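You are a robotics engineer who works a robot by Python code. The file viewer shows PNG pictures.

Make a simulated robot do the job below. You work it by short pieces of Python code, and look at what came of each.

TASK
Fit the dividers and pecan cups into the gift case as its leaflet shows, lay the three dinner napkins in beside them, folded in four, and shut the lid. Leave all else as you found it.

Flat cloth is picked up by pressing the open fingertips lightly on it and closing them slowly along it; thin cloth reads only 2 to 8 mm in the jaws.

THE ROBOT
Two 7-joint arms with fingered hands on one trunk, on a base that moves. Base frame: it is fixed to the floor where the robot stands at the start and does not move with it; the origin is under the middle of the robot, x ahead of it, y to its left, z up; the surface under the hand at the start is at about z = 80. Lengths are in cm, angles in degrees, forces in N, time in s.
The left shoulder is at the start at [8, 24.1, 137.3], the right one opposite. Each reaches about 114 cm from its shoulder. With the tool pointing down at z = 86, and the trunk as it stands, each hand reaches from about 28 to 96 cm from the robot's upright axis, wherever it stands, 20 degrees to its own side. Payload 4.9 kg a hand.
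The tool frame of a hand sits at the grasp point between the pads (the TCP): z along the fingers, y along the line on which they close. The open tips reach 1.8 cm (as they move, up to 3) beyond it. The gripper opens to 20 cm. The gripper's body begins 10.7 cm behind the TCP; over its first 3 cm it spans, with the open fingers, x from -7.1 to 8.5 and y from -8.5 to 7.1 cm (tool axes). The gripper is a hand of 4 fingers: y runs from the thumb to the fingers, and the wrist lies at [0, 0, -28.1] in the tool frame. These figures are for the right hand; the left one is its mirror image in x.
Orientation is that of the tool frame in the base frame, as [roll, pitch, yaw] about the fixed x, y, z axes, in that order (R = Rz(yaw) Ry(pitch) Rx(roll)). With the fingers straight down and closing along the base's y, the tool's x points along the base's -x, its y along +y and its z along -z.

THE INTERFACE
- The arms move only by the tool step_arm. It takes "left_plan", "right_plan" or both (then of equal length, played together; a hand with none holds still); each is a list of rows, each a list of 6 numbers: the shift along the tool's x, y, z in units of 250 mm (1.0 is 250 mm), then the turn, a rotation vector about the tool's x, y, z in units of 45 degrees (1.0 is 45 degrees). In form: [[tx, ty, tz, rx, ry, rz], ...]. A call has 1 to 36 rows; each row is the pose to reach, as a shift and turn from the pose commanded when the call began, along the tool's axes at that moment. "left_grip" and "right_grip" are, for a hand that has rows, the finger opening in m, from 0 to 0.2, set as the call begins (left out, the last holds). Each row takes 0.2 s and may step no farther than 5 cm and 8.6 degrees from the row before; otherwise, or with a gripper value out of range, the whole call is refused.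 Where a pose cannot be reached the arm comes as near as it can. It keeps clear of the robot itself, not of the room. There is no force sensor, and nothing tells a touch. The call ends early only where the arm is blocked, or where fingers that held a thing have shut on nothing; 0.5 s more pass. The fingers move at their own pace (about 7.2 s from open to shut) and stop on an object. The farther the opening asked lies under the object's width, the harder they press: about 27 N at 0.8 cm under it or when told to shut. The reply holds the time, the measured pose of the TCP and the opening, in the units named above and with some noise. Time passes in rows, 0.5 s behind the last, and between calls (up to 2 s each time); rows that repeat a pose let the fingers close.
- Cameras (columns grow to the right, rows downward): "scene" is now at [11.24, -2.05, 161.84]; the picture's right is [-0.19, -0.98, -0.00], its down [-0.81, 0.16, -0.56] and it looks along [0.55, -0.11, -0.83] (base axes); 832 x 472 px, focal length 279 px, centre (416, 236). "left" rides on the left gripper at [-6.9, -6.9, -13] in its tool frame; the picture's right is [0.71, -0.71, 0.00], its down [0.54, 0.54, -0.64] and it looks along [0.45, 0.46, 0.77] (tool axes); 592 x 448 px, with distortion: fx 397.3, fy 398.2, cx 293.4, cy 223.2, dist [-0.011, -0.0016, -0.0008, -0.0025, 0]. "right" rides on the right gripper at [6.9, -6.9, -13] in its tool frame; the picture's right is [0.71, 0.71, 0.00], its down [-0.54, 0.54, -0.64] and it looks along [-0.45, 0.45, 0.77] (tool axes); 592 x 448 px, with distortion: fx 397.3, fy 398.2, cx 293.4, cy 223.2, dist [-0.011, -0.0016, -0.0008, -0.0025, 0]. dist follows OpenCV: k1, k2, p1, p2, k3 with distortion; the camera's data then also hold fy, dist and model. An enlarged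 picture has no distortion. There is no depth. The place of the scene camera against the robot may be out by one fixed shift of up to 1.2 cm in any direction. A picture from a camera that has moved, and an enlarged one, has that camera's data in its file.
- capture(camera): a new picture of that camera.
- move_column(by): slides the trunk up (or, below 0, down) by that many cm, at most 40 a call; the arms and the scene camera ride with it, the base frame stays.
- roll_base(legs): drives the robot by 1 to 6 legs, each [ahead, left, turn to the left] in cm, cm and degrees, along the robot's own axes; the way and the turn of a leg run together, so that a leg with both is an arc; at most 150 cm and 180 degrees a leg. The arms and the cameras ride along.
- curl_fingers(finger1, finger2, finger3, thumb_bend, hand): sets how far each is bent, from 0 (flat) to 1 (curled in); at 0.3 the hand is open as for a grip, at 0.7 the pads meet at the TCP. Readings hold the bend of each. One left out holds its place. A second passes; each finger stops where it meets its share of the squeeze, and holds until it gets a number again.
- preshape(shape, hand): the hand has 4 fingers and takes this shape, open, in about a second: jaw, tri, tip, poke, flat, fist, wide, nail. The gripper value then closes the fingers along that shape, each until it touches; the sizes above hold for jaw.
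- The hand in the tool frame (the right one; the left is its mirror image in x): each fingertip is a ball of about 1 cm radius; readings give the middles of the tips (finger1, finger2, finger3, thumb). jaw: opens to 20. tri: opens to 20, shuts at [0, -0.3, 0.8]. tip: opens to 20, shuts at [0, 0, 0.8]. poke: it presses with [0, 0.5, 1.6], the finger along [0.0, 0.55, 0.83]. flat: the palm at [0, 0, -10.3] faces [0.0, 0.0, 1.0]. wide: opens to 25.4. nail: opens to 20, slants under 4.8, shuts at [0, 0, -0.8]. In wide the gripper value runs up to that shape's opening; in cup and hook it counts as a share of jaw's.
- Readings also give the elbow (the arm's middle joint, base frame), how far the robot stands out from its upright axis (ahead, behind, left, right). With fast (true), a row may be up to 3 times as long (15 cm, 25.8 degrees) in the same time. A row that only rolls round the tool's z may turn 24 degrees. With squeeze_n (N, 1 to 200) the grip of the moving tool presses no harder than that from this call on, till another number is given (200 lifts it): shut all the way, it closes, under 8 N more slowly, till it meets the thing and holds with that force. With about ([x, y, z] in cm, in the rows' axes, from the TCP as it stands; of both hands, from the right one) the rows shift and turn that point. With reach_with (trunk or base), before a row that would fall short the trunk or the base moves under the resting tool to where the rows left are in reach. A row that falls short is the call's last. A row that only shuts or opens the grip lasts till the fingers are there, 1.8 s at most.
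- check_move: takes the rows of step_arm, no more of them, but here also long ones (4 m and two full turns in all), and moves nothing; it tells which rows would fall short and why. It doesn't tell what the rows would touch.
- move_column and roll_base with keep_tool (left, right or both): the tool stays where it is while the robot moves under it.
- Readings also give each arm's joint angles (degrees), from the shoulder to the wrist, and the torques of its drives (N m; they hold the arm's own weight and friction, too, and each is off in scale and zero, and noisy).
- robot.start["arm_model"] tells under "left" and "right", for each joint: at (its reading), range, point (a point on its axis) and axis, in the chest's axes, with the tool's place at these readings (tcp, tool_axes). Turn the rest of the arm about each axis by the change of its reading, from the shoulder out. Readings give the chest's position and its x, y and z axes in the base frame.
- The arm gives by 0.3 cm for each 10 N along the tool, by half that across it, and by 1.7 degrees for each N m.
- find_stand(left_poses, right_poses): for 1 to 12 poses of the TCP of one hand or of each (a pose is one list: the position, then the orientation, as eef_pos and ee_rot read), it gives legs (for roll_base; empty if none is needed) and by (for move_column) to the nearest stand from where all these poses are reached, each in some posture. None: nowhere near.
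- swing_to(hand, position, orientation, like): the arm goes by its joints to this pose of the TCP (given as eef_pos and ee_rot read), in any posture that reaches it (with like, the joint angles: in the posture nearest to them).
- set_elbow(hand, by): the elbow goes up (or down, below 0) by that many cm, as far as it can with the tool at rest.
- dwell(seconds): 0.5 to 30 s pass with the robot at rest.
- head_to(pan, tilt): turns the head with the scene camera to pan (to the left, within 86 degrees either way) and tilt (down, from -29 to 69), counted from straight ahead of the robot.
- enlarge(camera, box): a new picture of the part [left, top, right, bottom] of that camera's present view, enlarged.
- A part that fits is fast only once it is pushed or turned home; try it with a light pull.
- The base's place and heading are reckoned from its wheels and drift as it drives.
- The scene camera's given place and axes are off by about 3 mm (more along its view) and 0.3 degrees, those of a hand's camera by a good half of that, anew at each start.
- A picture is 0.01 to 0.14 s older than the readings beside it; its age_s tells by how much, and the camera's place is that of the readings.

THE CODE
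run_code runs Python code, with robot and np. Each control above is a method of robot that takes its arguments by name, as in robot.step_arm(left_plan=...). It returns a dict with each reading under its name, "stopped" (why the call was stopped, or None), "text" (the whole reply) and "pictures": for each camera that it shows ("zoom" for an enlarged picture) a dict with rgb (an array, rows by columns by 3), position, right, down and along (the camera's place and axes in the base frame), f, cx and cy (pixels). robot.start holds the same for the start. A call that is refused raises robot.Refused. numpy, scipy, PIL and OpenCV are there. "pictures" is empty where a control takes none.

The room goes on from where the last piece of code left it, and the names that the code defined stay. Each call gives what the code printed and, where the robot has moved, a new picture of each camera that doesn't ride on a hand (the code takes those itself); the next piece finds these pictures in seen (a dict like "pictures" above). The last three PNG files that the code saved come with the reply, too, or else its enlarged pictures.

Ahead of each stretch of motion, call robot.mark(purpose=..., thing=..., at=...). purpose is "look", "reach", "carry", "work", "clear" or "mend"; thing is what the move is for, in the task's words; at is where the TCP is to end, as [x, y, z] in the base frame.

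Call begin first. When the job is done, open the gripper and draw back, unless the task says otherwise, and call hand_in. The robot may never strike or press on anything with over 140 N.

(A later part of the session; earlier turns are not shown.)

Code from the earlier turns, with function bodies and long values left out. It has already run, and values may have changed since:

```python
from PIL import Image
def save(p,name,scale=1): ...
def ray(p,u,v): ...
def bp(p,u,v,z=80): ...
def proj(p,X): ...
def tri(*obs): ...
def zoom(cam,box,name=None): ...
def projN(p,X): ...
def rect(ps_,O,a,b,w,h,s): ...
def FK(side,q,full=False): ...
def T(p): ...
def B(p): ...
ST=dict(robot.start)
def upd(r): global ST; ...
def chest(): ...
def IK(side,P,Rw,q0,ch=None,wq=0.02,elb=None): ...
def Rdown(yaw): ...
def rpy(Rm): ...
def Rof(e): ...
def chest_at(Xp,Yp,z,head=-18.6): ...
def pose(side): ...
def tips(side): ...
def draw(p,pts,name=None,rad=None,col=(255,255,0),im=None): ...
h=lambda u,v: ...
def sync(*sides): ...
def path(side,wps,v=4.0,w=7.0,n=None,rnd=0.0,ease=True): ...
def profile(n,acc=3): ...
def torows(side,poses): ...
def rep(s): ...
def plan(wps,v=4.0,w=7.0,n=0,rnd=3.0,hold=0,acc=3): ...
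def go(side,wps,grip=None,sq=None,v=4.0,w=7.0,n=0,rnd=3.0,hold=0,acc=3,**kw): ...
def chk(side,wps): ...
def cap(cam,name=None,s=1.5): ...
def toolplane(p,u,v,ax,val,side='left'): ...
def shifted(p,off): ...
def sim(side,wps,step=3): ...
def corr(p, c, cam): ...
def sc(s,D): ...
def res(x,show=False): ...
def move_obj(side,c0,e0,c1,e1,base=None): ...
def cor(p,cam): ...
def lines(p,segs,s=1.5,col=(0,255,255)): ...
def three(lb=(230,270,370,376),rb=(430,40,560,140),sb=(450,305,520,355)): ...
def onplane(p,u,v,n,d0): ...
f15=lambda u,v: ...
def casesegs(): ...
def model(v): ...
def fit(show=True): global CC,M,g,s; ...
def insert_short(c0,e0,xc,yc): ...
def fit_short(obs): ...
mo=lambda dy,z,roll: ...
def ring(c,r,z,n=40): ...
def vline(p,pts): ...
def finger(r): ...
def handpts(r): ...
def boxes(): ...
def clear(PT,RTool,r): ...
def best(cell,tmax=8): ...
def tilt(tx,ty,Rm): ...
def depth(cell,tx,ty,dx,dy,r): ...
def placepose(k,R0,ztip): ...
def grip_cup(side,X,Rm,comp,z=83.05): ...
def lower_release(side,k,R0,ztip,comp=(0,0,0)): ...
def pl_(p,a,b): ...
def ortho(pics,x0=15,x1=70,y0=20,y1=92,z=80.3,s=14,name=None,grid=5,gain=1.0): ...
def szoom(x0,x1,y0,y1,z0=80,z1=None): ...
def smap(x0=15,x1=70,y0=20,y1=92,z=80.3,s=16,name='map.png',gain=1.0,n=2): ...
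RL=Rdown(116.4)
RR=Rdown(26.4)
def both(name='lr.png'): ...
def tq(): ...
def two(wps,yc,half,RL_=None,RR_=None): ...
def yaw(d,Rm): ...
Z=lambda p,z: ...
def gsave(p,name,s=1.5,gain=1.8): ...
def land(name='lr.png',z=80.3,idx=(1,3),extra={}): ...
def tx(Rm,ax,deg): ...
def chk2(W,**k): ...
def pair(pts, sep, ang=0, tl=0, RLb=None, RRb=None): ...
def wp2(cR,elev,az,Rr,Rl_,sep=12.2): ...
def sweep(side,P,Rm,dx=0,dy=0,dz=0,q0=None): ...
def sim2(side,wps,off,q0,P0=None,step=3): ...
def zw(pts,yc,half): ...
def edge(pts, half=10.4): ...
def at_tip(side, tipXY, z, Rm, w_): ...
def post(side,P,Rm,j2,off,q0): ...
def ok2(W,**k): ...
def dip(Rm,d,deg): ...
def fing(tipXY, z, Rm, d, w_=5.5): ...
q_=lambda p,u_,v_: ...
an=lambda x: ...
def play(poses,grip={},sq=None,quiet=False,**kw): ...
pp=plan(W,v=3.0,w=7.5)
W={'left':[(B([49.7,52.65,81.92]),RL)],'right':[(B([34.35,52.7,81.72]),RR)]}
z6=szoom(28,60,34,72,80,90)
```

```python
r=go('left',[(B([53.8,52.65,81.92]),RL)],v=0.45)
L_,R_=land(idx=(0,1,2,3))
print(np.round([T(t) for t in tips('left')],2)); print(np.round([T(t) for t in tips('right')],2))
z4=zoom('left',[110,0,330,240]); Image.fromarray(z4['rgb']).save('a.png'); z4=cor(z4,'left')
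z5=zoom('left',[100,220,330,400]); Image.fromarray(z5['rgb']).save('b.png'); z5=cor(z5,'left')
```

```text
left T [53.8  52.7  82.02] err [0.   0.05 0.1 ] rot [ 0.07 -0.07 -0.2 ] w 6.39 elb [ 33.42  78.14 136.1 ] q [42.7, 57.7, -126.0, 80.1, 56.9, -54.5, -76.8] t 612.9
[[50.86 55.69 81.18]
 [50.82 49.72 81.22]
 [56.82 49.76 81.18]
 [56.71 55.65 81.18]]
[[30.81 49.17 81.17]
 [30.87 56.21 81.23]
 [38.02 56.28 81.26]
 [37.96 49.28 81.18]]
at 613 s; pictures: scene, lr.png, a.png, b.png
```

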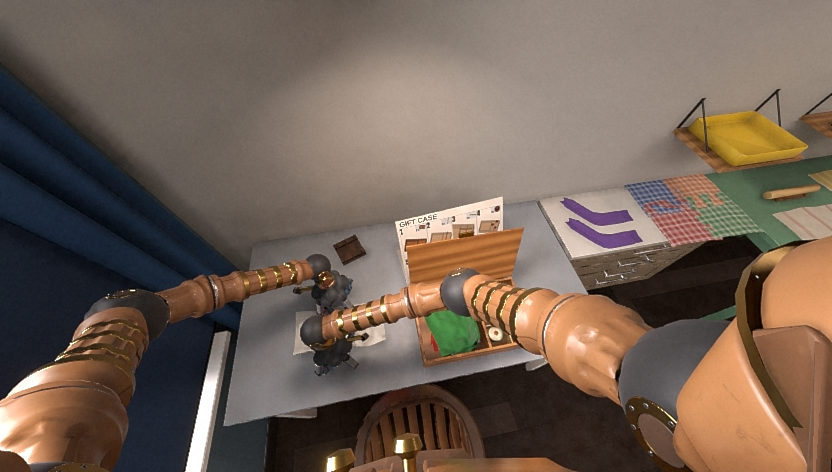

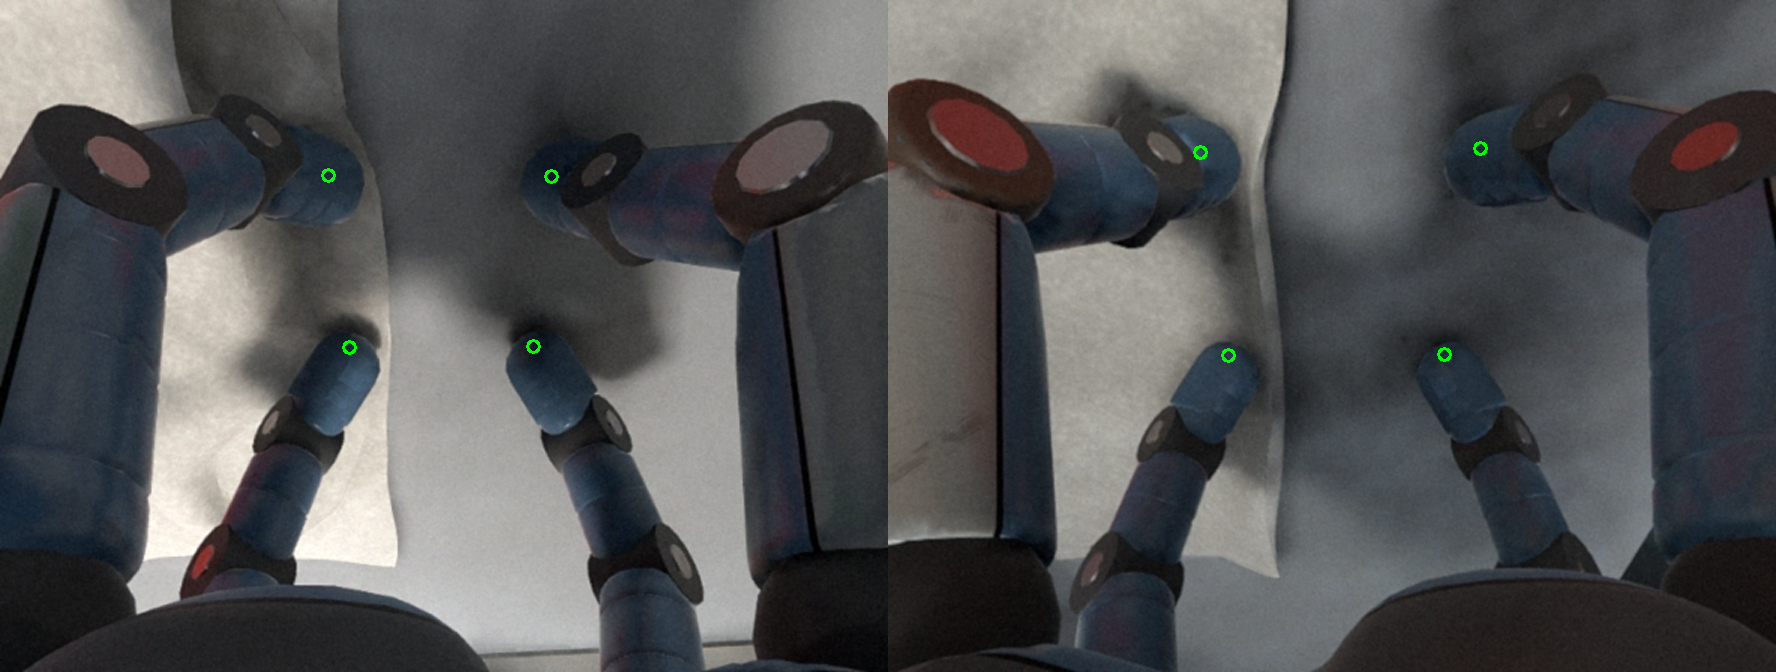

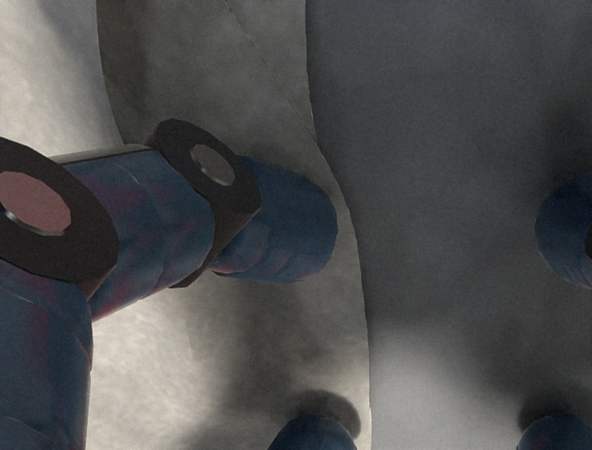

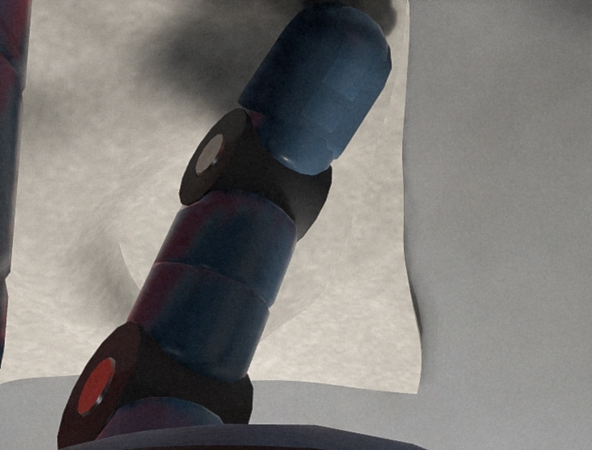

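```python
import linecache
robot.mark(purpose='work',thing='white napkin',at=[float(v) for v in B([51,52.7,87.5])])
play(plan({'left':[(B([53.8,52.65,82.7]),RL),(B([53.33,52.65,82.7]),RL),(B([53.33,52.65,81.68]),RL)]},v=0.6,acc=2,rnd=0.3),{'left':7.0})
L_,R_=land('lr0.png',idx=(0,1,2,3))
pl=[];pr=[]
for i in range(15):
    fl=min(1,(i+1)/11.7); fr=min(1,(i+1)/13.3)
    pl.append((B([53.33-2.35*fl,52.67,81.72]),RL)); pr.append((B([34.35+2.75*fr,52.7,81.70]),RR))
play({'left':pl,'right':pr},{'left':0,'right':0},sq=15)
print(ST['left_fingertips'],ST['right_fingertips'])
play(plan(pair([(44.05,52.7,88.0,0)],13.8),v=1.3,acc=2))
L_,R_=both()
z6=szoom(28,60,30,76,80,90); Image.fromarray(z6['rgb']).save('c.png')
```

```text
left T [53.36 52.68 81.98] err [0.03 0.03 0.3 ] rot [ 0.21  0.07 -0.2 ] w 6.96 elb [ 33.29  78.2  136.  ] q [43.0, 57.6, -126.2, 80.6, 56.4, -54.8, -76.3] t 614.6
left T [51.28 52.74 82.27] err [0.3  0.07 0.55] rot [ 0.   -0.71  0.  ] w 0.0 elb [ 32.41  79.59 136.3 ] q [45.3, 58.1, -128.6, 84.7, 53.3, -54.4, -72.6] t 618.1
right T [37.04 52.77 82.16] err [-0.06  0.07  0.46] rot [ 0.21 -0.07 -0.1 ] w 0.0 elb [ 31.96  14.77 126.9 ] q [-6.3, 38.5, -94.7, 69.0, 40.8, -70.6, -47.8] t 618.1
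[[-1.11, 0.01, 0.99], [0.21, 1.51, 0.74], [0.91, 0.1, 1.27], [-0.05, -0.77, 1.2]] [[1.51, -0.04, 0.96], [0.05, 1.28, 1.01], [-1.39, 0.17, 0.86], [0.05, -1.12, 0.94]]
left T [50.99 52.77 88.  ] err [0.04 0.07 0.  ] rot [ 0.14 -0.28 -0.1 ] w 0.0 elb [ 32.71  82.12 139.3 ] q [47.7, 62.8, -127.4, 94.1, 54.3, -59.6, -69.9] t 619.8
right T [37.14 52.74 88.01] err [-0.01  0.04  0.01] rot [-0.   -0.14 -0.2 ] w 0.0 elb [ 33.89  12.78 127.9 ] q [-2.1, 40.9, -95.9, 79.2, 41.3, -77.9, -44.7] t 619.8
at 621 s; pictures: scene, lr0.png, lr.png, c.png
```

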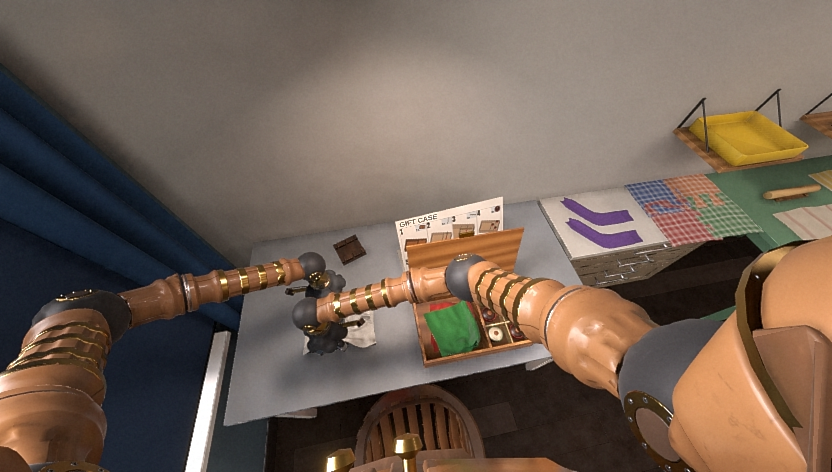

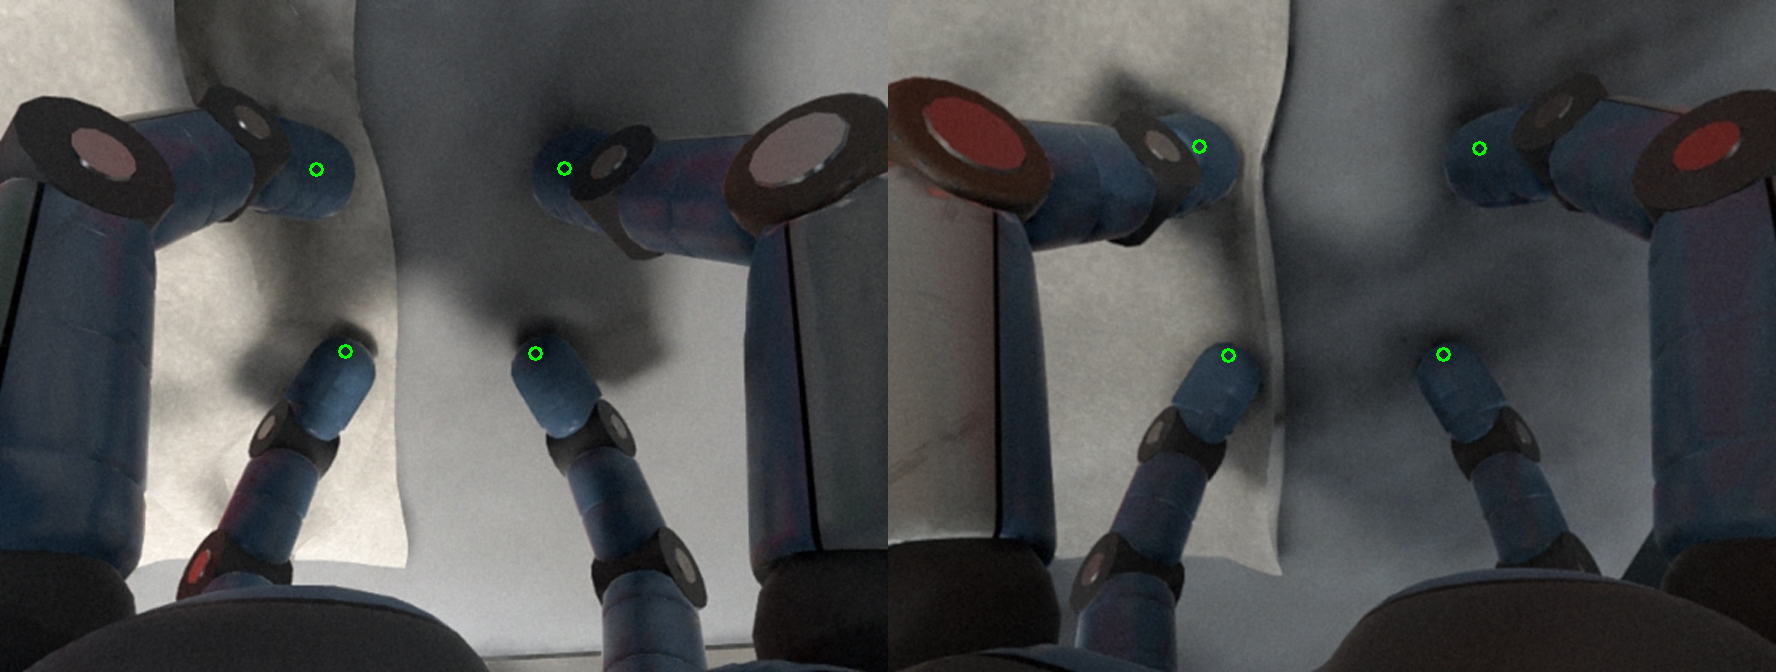

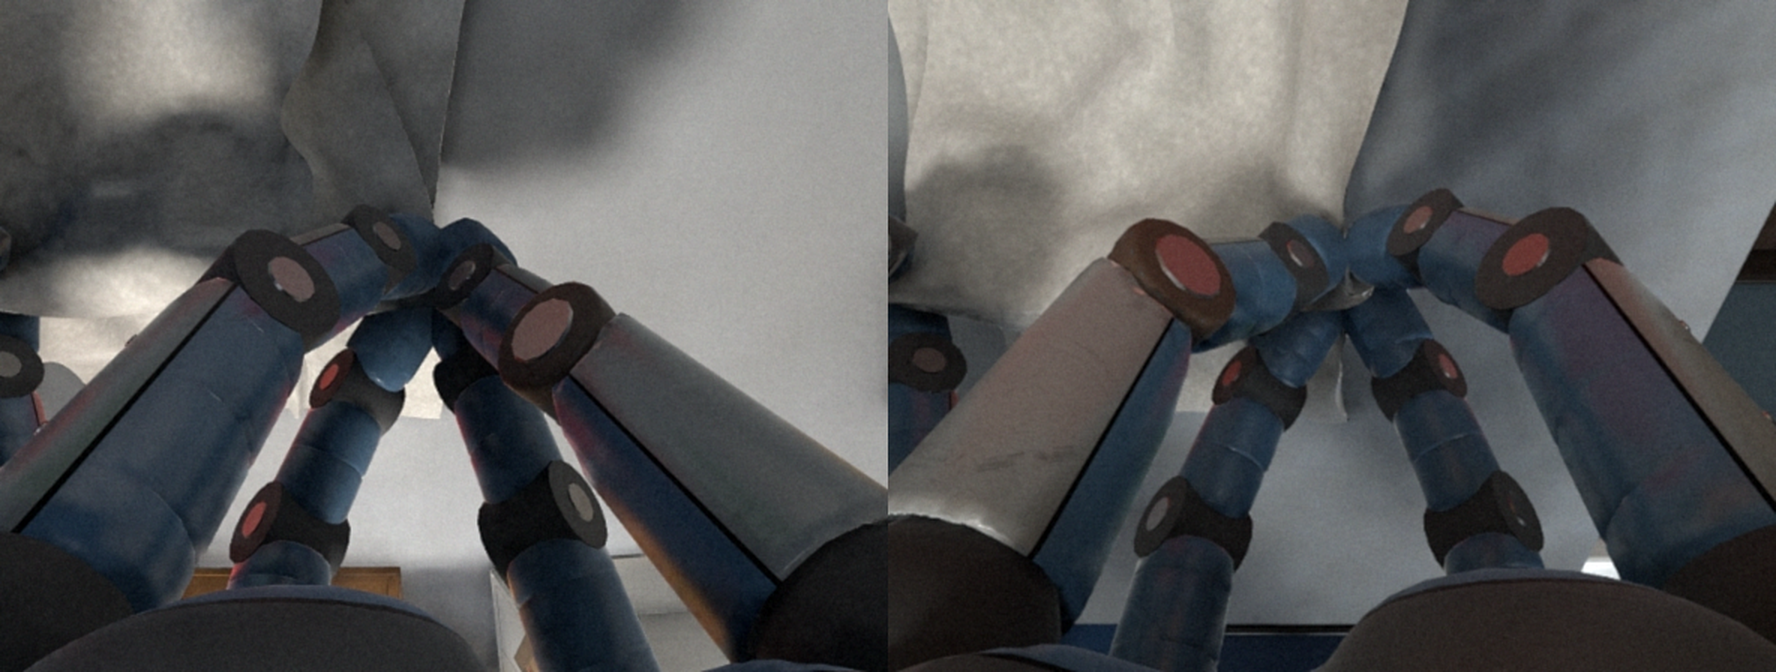

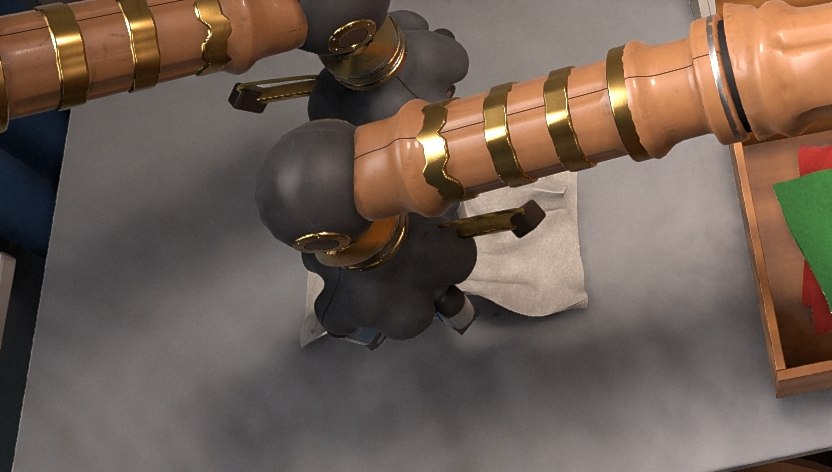

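```python
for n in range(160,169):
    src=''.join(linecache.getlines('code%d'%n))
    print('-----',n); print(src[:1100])
print(T(chest()[0]) if isinstance(chest(),tuple) else chest())
```

```text
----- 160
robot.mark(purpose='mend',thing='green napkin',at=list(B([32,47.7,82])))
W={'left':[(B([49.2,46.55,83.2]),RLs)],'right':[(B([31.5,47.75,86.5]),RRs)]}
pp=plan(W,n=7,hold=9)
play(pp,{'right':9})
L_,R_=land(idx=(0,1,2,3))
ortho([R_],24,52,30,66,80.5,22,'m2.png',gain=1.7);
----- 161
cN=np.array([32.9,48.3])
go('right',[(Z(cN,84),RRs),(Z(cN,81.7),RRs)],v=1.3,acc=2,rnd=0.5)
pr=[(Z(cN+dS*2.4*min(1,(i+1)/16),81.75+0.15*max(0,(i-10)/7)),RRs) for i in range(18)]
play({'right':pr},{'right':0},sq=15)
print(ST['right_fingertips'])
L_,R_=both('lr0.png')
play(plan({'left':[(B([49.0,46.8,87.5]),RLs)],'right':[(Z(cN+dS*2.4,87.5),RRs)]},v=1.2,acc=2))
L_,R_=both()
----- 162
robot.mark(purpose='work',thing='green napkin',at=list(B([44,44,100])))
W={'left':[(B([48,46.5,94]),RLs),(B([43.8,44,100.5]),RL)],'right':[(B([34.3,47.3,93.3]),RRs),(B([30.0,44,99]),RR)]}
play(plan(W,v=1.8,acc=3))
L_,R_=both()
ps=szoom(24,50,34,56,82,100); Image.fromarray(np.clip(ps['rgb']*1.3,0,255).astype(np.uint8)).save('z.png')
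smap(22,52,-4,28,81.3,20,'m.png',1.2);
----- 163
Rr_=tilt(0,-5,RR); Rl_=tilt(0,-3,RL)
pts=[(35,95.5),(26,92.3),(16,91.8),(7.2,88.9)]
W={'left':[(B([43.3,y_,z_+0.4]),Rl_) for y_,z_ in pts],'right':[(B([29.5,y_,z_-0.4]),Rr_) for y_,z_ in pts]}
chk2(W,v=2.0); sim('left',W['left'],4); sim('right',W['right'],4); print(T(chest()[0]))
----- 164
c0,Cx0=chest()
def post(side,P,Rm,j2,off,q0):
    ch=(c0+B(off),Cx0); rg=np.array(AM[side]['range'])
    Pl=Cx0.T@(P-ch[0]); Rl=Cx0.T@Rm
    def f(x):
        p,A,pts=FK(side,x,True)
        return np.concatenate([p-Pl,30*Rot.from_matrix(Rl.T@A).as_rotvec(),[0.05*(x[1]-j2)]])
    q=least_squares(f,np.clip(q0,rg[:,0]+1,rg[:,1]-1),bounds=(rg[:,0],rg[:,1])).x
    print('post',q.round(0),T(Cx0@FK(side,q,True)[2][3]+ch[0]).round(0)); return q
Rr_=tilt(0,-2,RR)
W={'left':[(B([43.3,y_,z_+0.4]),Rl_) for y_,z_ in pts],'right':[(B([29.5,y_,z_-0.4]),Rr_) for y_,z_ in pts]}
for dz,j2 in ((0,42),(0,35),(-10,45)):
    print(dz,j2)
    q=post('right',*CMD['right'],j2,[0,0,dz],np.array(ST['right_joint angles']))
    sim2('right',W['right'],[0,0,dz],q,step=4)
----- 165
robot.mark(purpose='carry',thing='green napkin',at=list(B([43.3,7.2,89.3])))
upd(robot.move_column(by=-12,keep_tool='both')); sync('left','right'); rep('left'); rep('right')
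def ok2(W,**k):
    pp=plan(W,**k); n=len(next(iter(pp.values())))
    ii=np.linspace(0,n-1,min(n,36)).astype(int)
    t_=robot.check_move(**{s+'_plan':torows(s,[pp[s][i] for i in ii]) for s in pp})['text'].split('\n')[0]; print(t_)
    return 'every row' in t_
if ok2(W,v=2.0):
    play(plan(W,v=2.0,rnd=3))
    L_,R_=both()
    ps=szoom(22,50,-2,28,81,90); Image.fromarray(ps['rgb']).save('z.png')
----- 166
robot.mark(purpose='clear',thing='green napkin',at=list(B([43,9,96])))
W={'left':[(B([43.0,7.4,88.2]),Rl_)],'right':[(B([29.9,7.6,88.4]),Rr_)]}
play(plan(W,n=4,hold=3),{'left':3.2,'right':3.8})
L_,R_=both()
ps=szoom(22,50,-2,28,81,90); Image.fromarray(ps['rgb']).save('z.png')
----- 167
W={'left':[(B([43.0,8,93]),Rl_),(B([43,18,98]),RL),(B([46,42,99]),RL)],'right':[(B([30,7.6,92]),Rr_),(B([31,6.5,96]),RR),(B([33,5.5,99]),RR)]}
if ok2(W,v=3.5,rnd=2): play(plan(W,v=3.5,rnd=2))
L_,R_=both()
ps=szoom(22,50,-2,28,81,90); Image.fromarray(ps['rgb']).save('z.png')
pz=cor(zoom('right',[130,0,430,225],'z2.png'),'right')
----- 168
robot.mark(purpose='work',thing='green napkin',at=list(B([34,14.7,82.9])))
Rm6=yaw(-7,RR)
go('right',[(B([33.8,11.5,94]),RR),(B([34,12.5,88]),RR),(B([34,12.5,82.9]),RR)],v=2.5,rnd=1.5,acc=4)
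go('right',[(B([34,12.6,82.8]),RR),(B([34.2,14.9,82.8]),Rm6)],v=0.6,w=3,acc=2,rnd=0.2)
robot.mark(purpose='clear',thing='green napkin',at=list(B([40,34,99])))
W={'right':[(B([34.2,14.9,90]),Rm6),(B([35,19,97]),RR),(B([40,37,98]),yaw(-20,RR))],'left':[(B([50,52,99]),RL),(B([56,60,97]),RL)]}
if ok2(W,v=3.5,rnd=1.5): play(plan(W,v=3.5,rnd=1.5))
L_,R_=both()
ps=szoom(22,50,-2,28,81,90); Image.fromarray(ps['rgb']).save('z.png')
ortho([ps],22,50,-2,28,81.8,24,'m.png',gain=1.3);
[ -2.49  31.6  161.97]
at 621 s; pictures: none, as the robot has not moved
```

```python
robot.mark(purpose='work',thing='white napkin',at=[float(v) for v in B([43.8,44,100])])
W={'left':[(B([49.8,51.5,94]),RL),(B([43.8,44,100.0]),RL)],'right':[(B([36.0,51.5,94]),RR),(B([30.0,44,100.0]),RR)]}
if ok2(W,v=1.8):
    play(plan(W,v=1.8,acc=3))
L_,R_=both()
ps=szoom(22,52,-2,56,80,100); Image.fromarray(np.clip(ps['rgb']*1.2,0,255).astype(np.uint8)).save('z.png')
smap(22,52,-4,28,81.3,20,'m.png',1.2);
```

```text
every row is in reach
left T [43.77 44.04 99.99] err [-0.03  0.04 -0.01] rot [ 0.14 -0.28 -0.2 ] w 0.0 elb [ 34.83  82.1  142.1 ] q [45.6, 66.4, -123.4, 116.2, 52.2, -74.1, -52.5] t 624.0
right T [ 29.99  44.05 100.08] err [-0.01  0.05  0.08] rot [ 0.14 -0.14 -0.1 ] w 0.0 elb [ 34.15   2.63 128.1 ] q [17.5, 42.3, -107.6, 111.4, 39.6, -94.6, -34.6] t 624.0
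at 626 s; pictures: scene, lr.png, z.png, m.png
```

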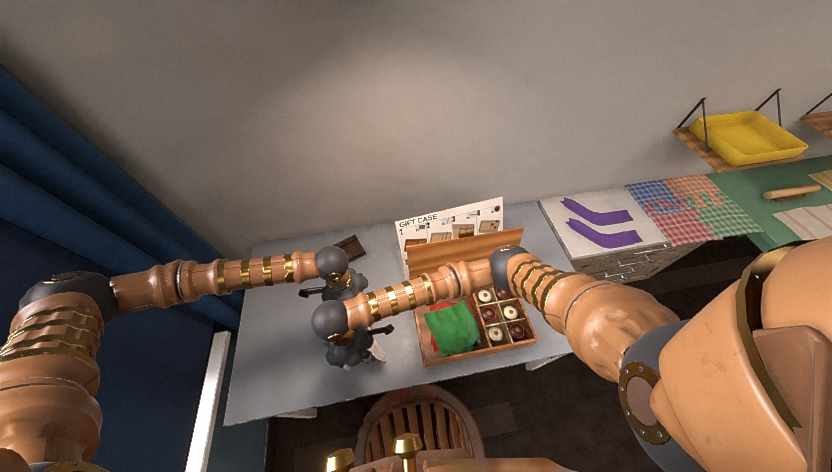

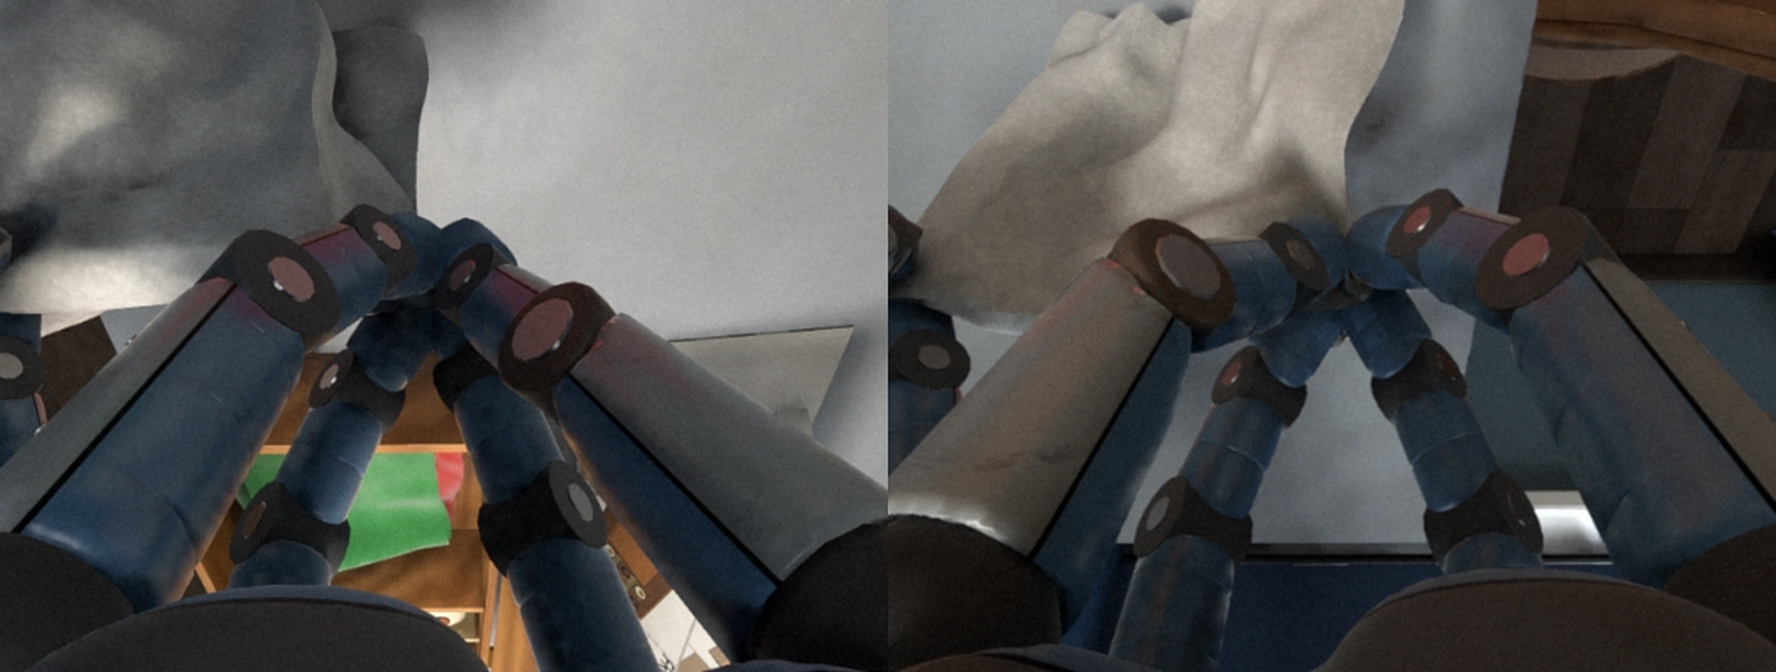

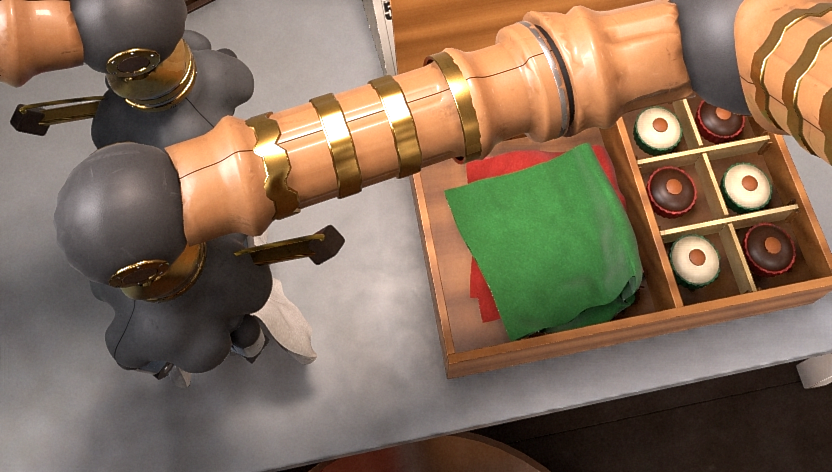

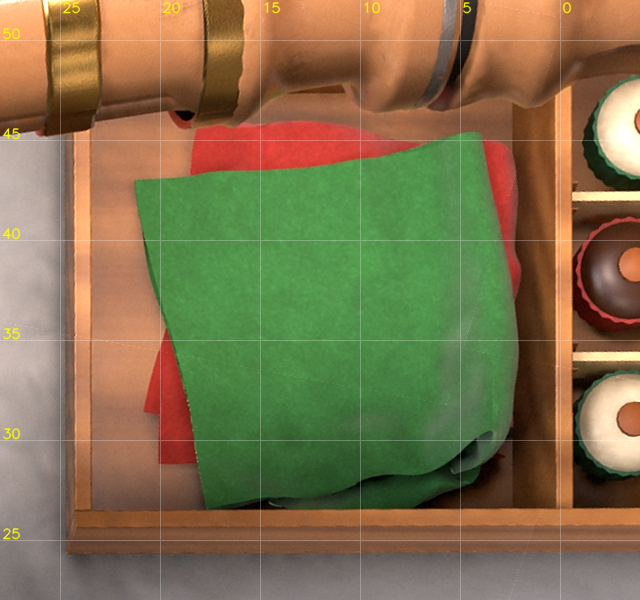

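```python
robot.mark(purpose='carry',thing='white napkin',at=[float(v) for v in B([43.3,9.3,88.8])])
upd(robot.move_column(by=-7,keep_tool='both')); sync('left','right'); rep('left'); rep('right')
Rl_=tilt(0,-3,RL); Rr_=tilt(0,-2,RR)
pts=[(35,96.0),(26,92.6),(17,91.6),(9.3,88.8)]
W={'left':[(B([43.3,y_,z_]),Rl_) for y_,z_ in pts],'right':[(B([29.5,y_,z_]),Rr_) for y_,z_ in pts]}
if ok2(W,v=2.0):
    play(plan(W,v=2.0,rnd=3))
    L_,R_=both()
    ps=szoom(22,50,-2,28,81,90); Image.fromarray(ps['rgb']).save('z.png')
```

```text
left T [ 43.77  44.06 100.03] err [0. 0. 0.] rot [0. 0. 0.] w 0.0 elb [ 35.78  83.37 138.7 ] q [46.1, 71.1, -118.4, 123.1, 57.6, -78.6, -50.6] t 627.6
right T [ 29.99  44.01 100.12] err [0. 0. 0.] rot [0. 0. 0.] w 0.0 elb [ 35.82   3.3  122.5 ] q [15.7, 44.3, -101.8, 118.2, 44.1, -102.2, -32.0] t 627.6
every row is in reach
left T [43.34  9.33 88.68] err [ 0.04  0.03 -0.12] rot [ 0.21  0.24 -0.06] w 0.0 elb [ 40.27  49.32 128.3 ] q [-3.9, 54.4, -100.2, 82.4, 52.1, -77.5, -41.5] t 633.3
right T [29.61  9.29 88.76] err [ 0.11 -0.01 -0.04] rot [ 0.    0.44 -0.11] w 0.0 elb [ 25.82 -27.5  135.5 ] q [63.2, 68.7, -146.1, 129.0, 32.1, -68.3, -44.5] t 633.3
at 634 s; pictures: scene, lr.png, z.png
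```

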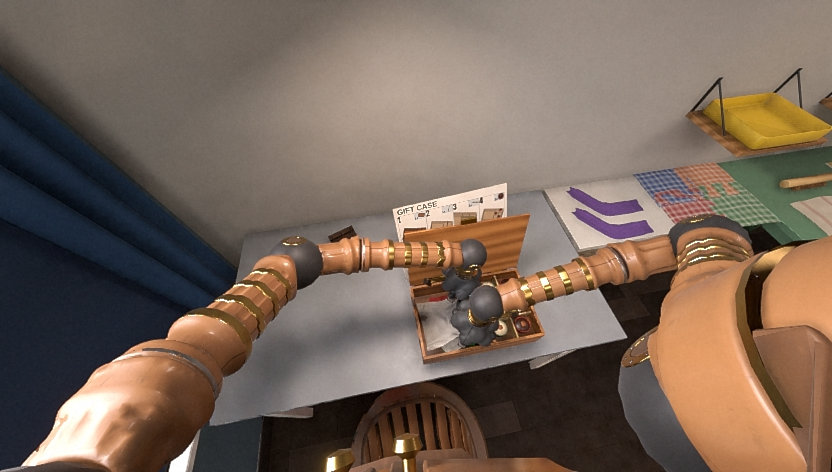

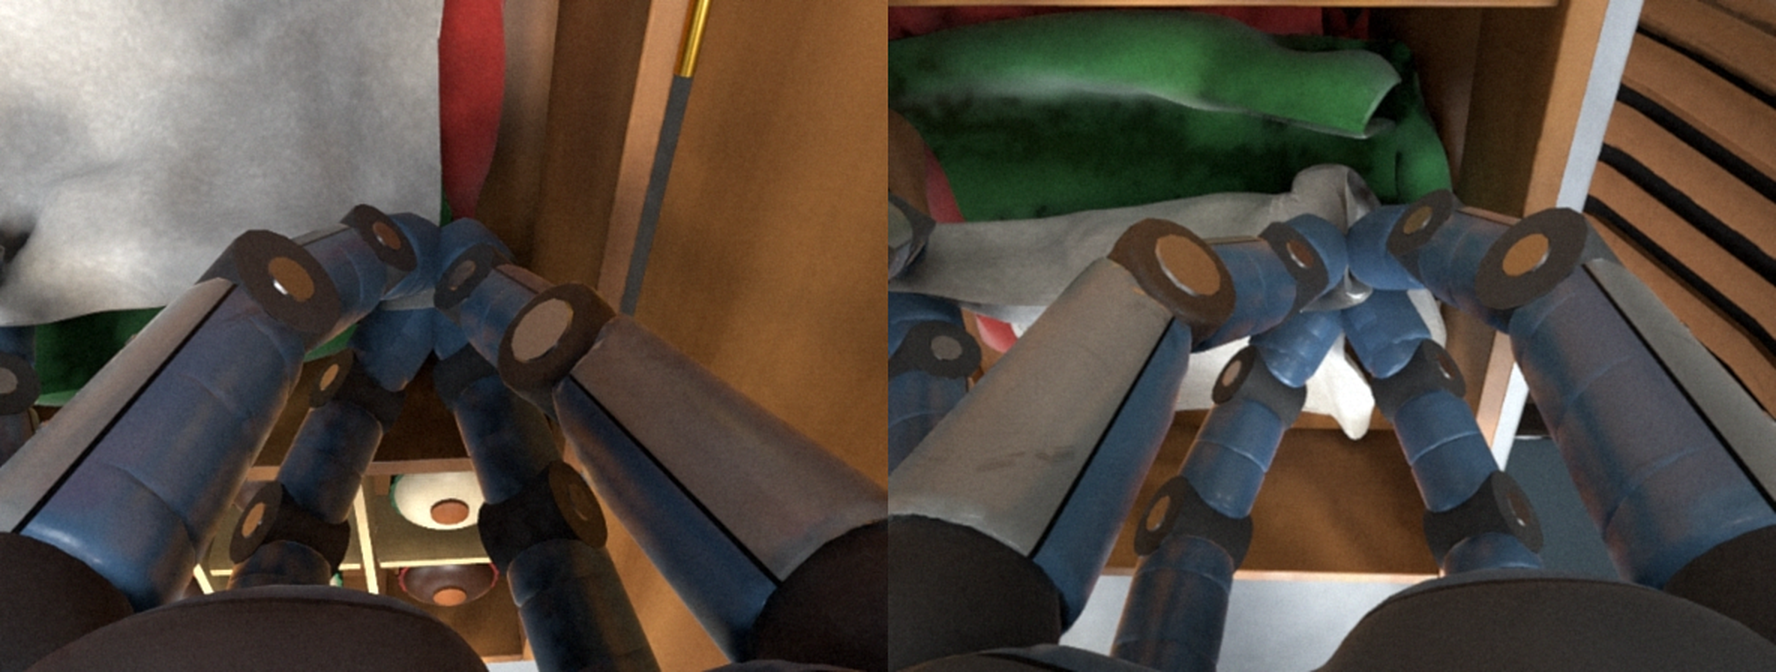

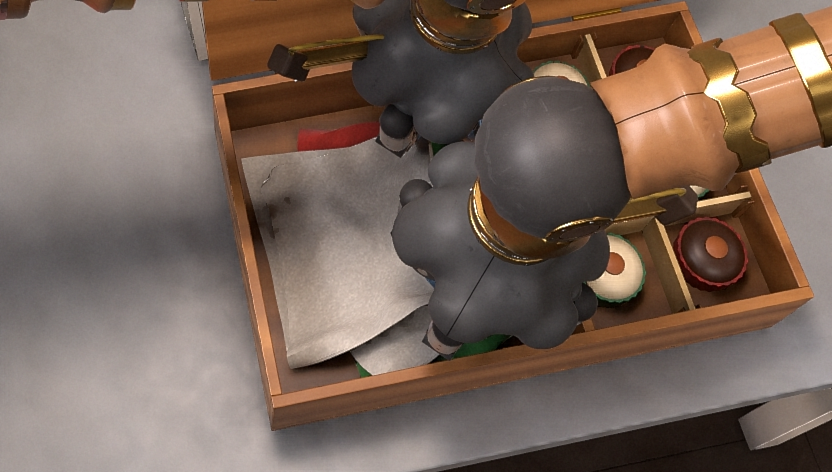

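```python
ps=szoom(24,47,10,26,81,86); Image.fromarray(np.clip(ps['rgb']*1.3,0,255).astype(np.uint8)).save('z.png')
ortho([ps],22,50,0,28,82.3,26,'m.png',gain=1.4)
pz=cor(zoom('right',[100,60,400,320],'z2.png'),'right')
```

```text
at 637 s; pictures: z.png, m.png, z2.png
```

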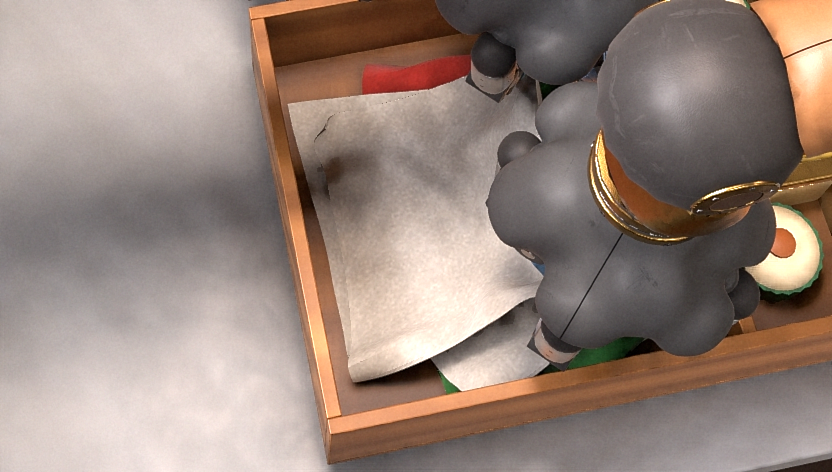

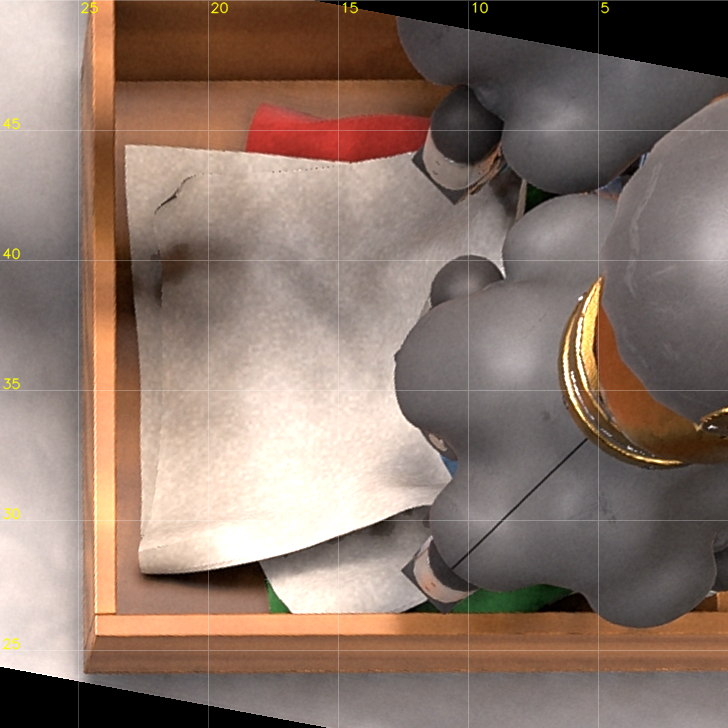

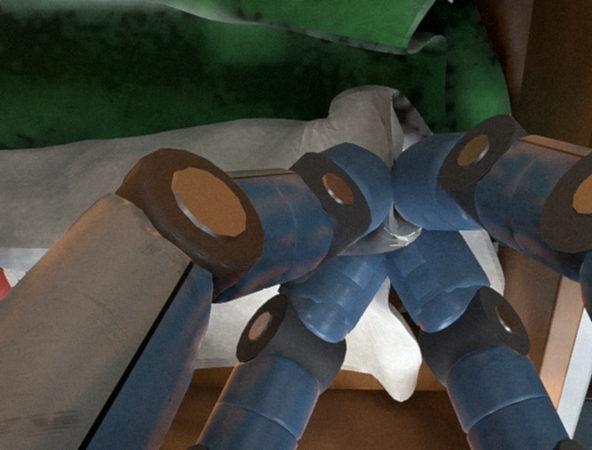

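```python
W={'left':[(B([43.3,7.3,88.4]),Rl_)],'right':[(B([29.6,6.8,88.5]),Rr_)]}
if ok2(W,v=0.6):
    play(plan(W,v=0.6,acc=2))
    L_,R_=both()
    ps=szoom(24,47,10,26,81,86); Image.fromarray(np.clip(ps['rgb']*1.3,0,255).astype(np.uint8)).save('z.png')
    ortho([ps],22,50,0,28,82.3,26,'m.png',gain=1.4)
```

```text
every row is in reach
left T [43.33  7.32 88.21] err [ 0.03  0.02 -0.19] rot [ 0.21  0.24 -0.06] w 0.0 elb [ 39.96  47.11 128.8 ] q [-7.6, 54.8, -99.3, 78.5, 53.2, -76.1, -41.7] t 641.1
right T [29.63  6.79 88.48] err [ 0.03 -0.01 -0.02] rot [ 0.    0.44 -0.11] w 0.0 elb [ 23.04 -29.28 136.1 ] q [67.9, 69.3, -146.8, 128.5, 31.9, -66.9, -49.1] t 641.1
at 642 s; pictures: scene, lr.png, z.png, m.png
```

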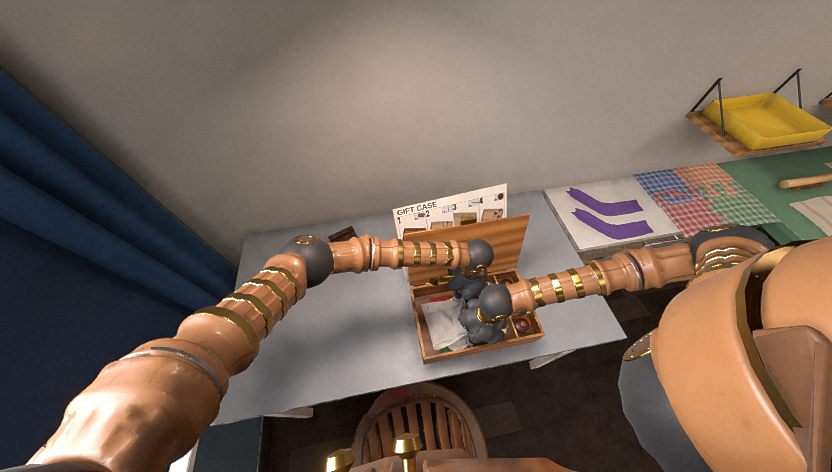

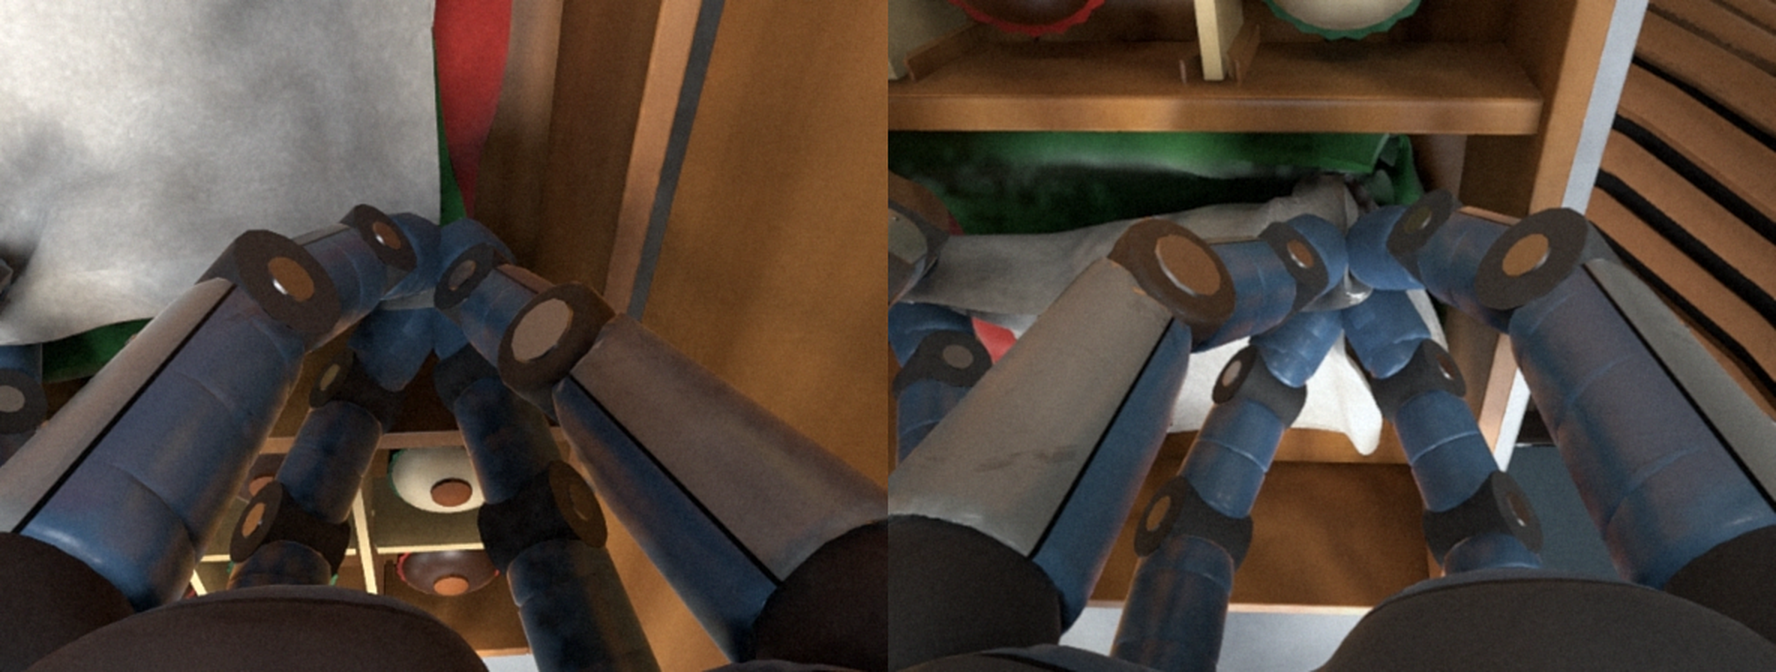

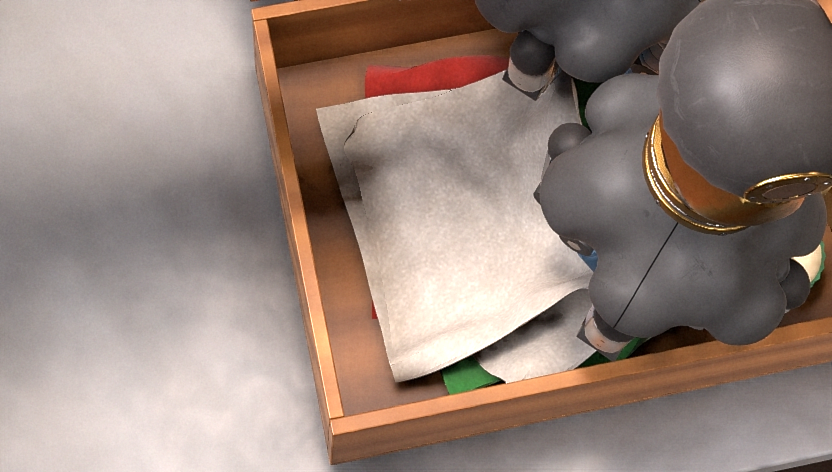

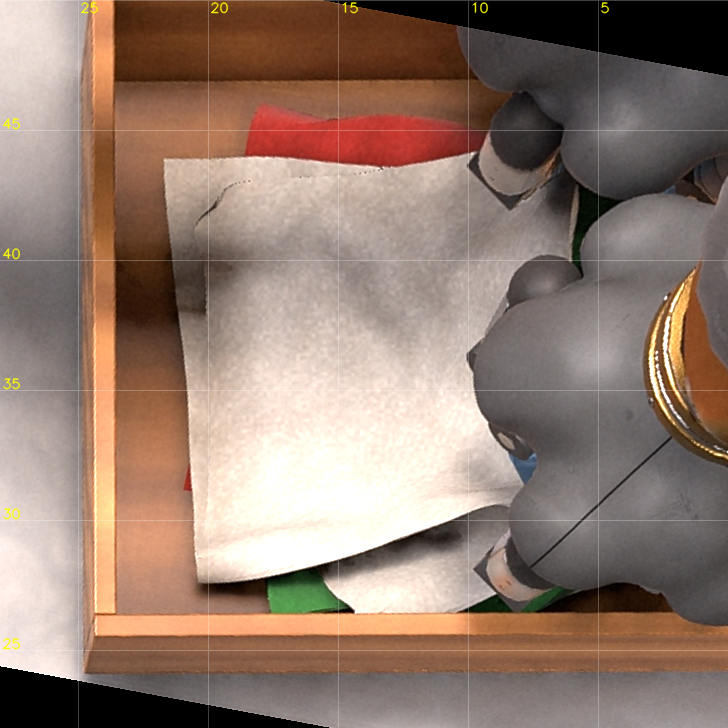

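```python
W={'left':[(B([43.3,9.8,88.2]),Rl_)],'right':[(B([29.9,10.3,88.2]),Rr_)]}
if ok2(W,v=0.7):
    play(plan(W,v=0.7,acc=2))
    L_,R_=both()
    ps=szoom(24,47,10,26,81,86); Image.fromarray(np.clip(ps['rgb']*1.3,0,255).astype(np.uint8)).save('z.png')
    ortho([ps],22,50,0,28,82.3,26,'m.png',gain=1.4)
```

```text
every row is in reach
left T [43.3   9.77 88.07] err [ 0.   -0.03 -0.13] rot [ 0.    0.45 -0.17] w 0.0 elb [ 40.14  49.7  128.3 ] q [-3.4, 54.2, -101.1, 82.1, 52.1, -76.5, -41.8] t 646.3
right T [29.94 10.27 88.17] err [ 0.04 -0.03 -0.03] rot [ 0.07  0.23 -0.21] w 0.0 elb [ 24.52 -27.09 133.7 ] q [64.7, 65.7, -145.1, 127.7, 31.6, -70.1, -46.9] t 646.3
at 648 s; pictures: scene, lr.png, z.png, m.png
```

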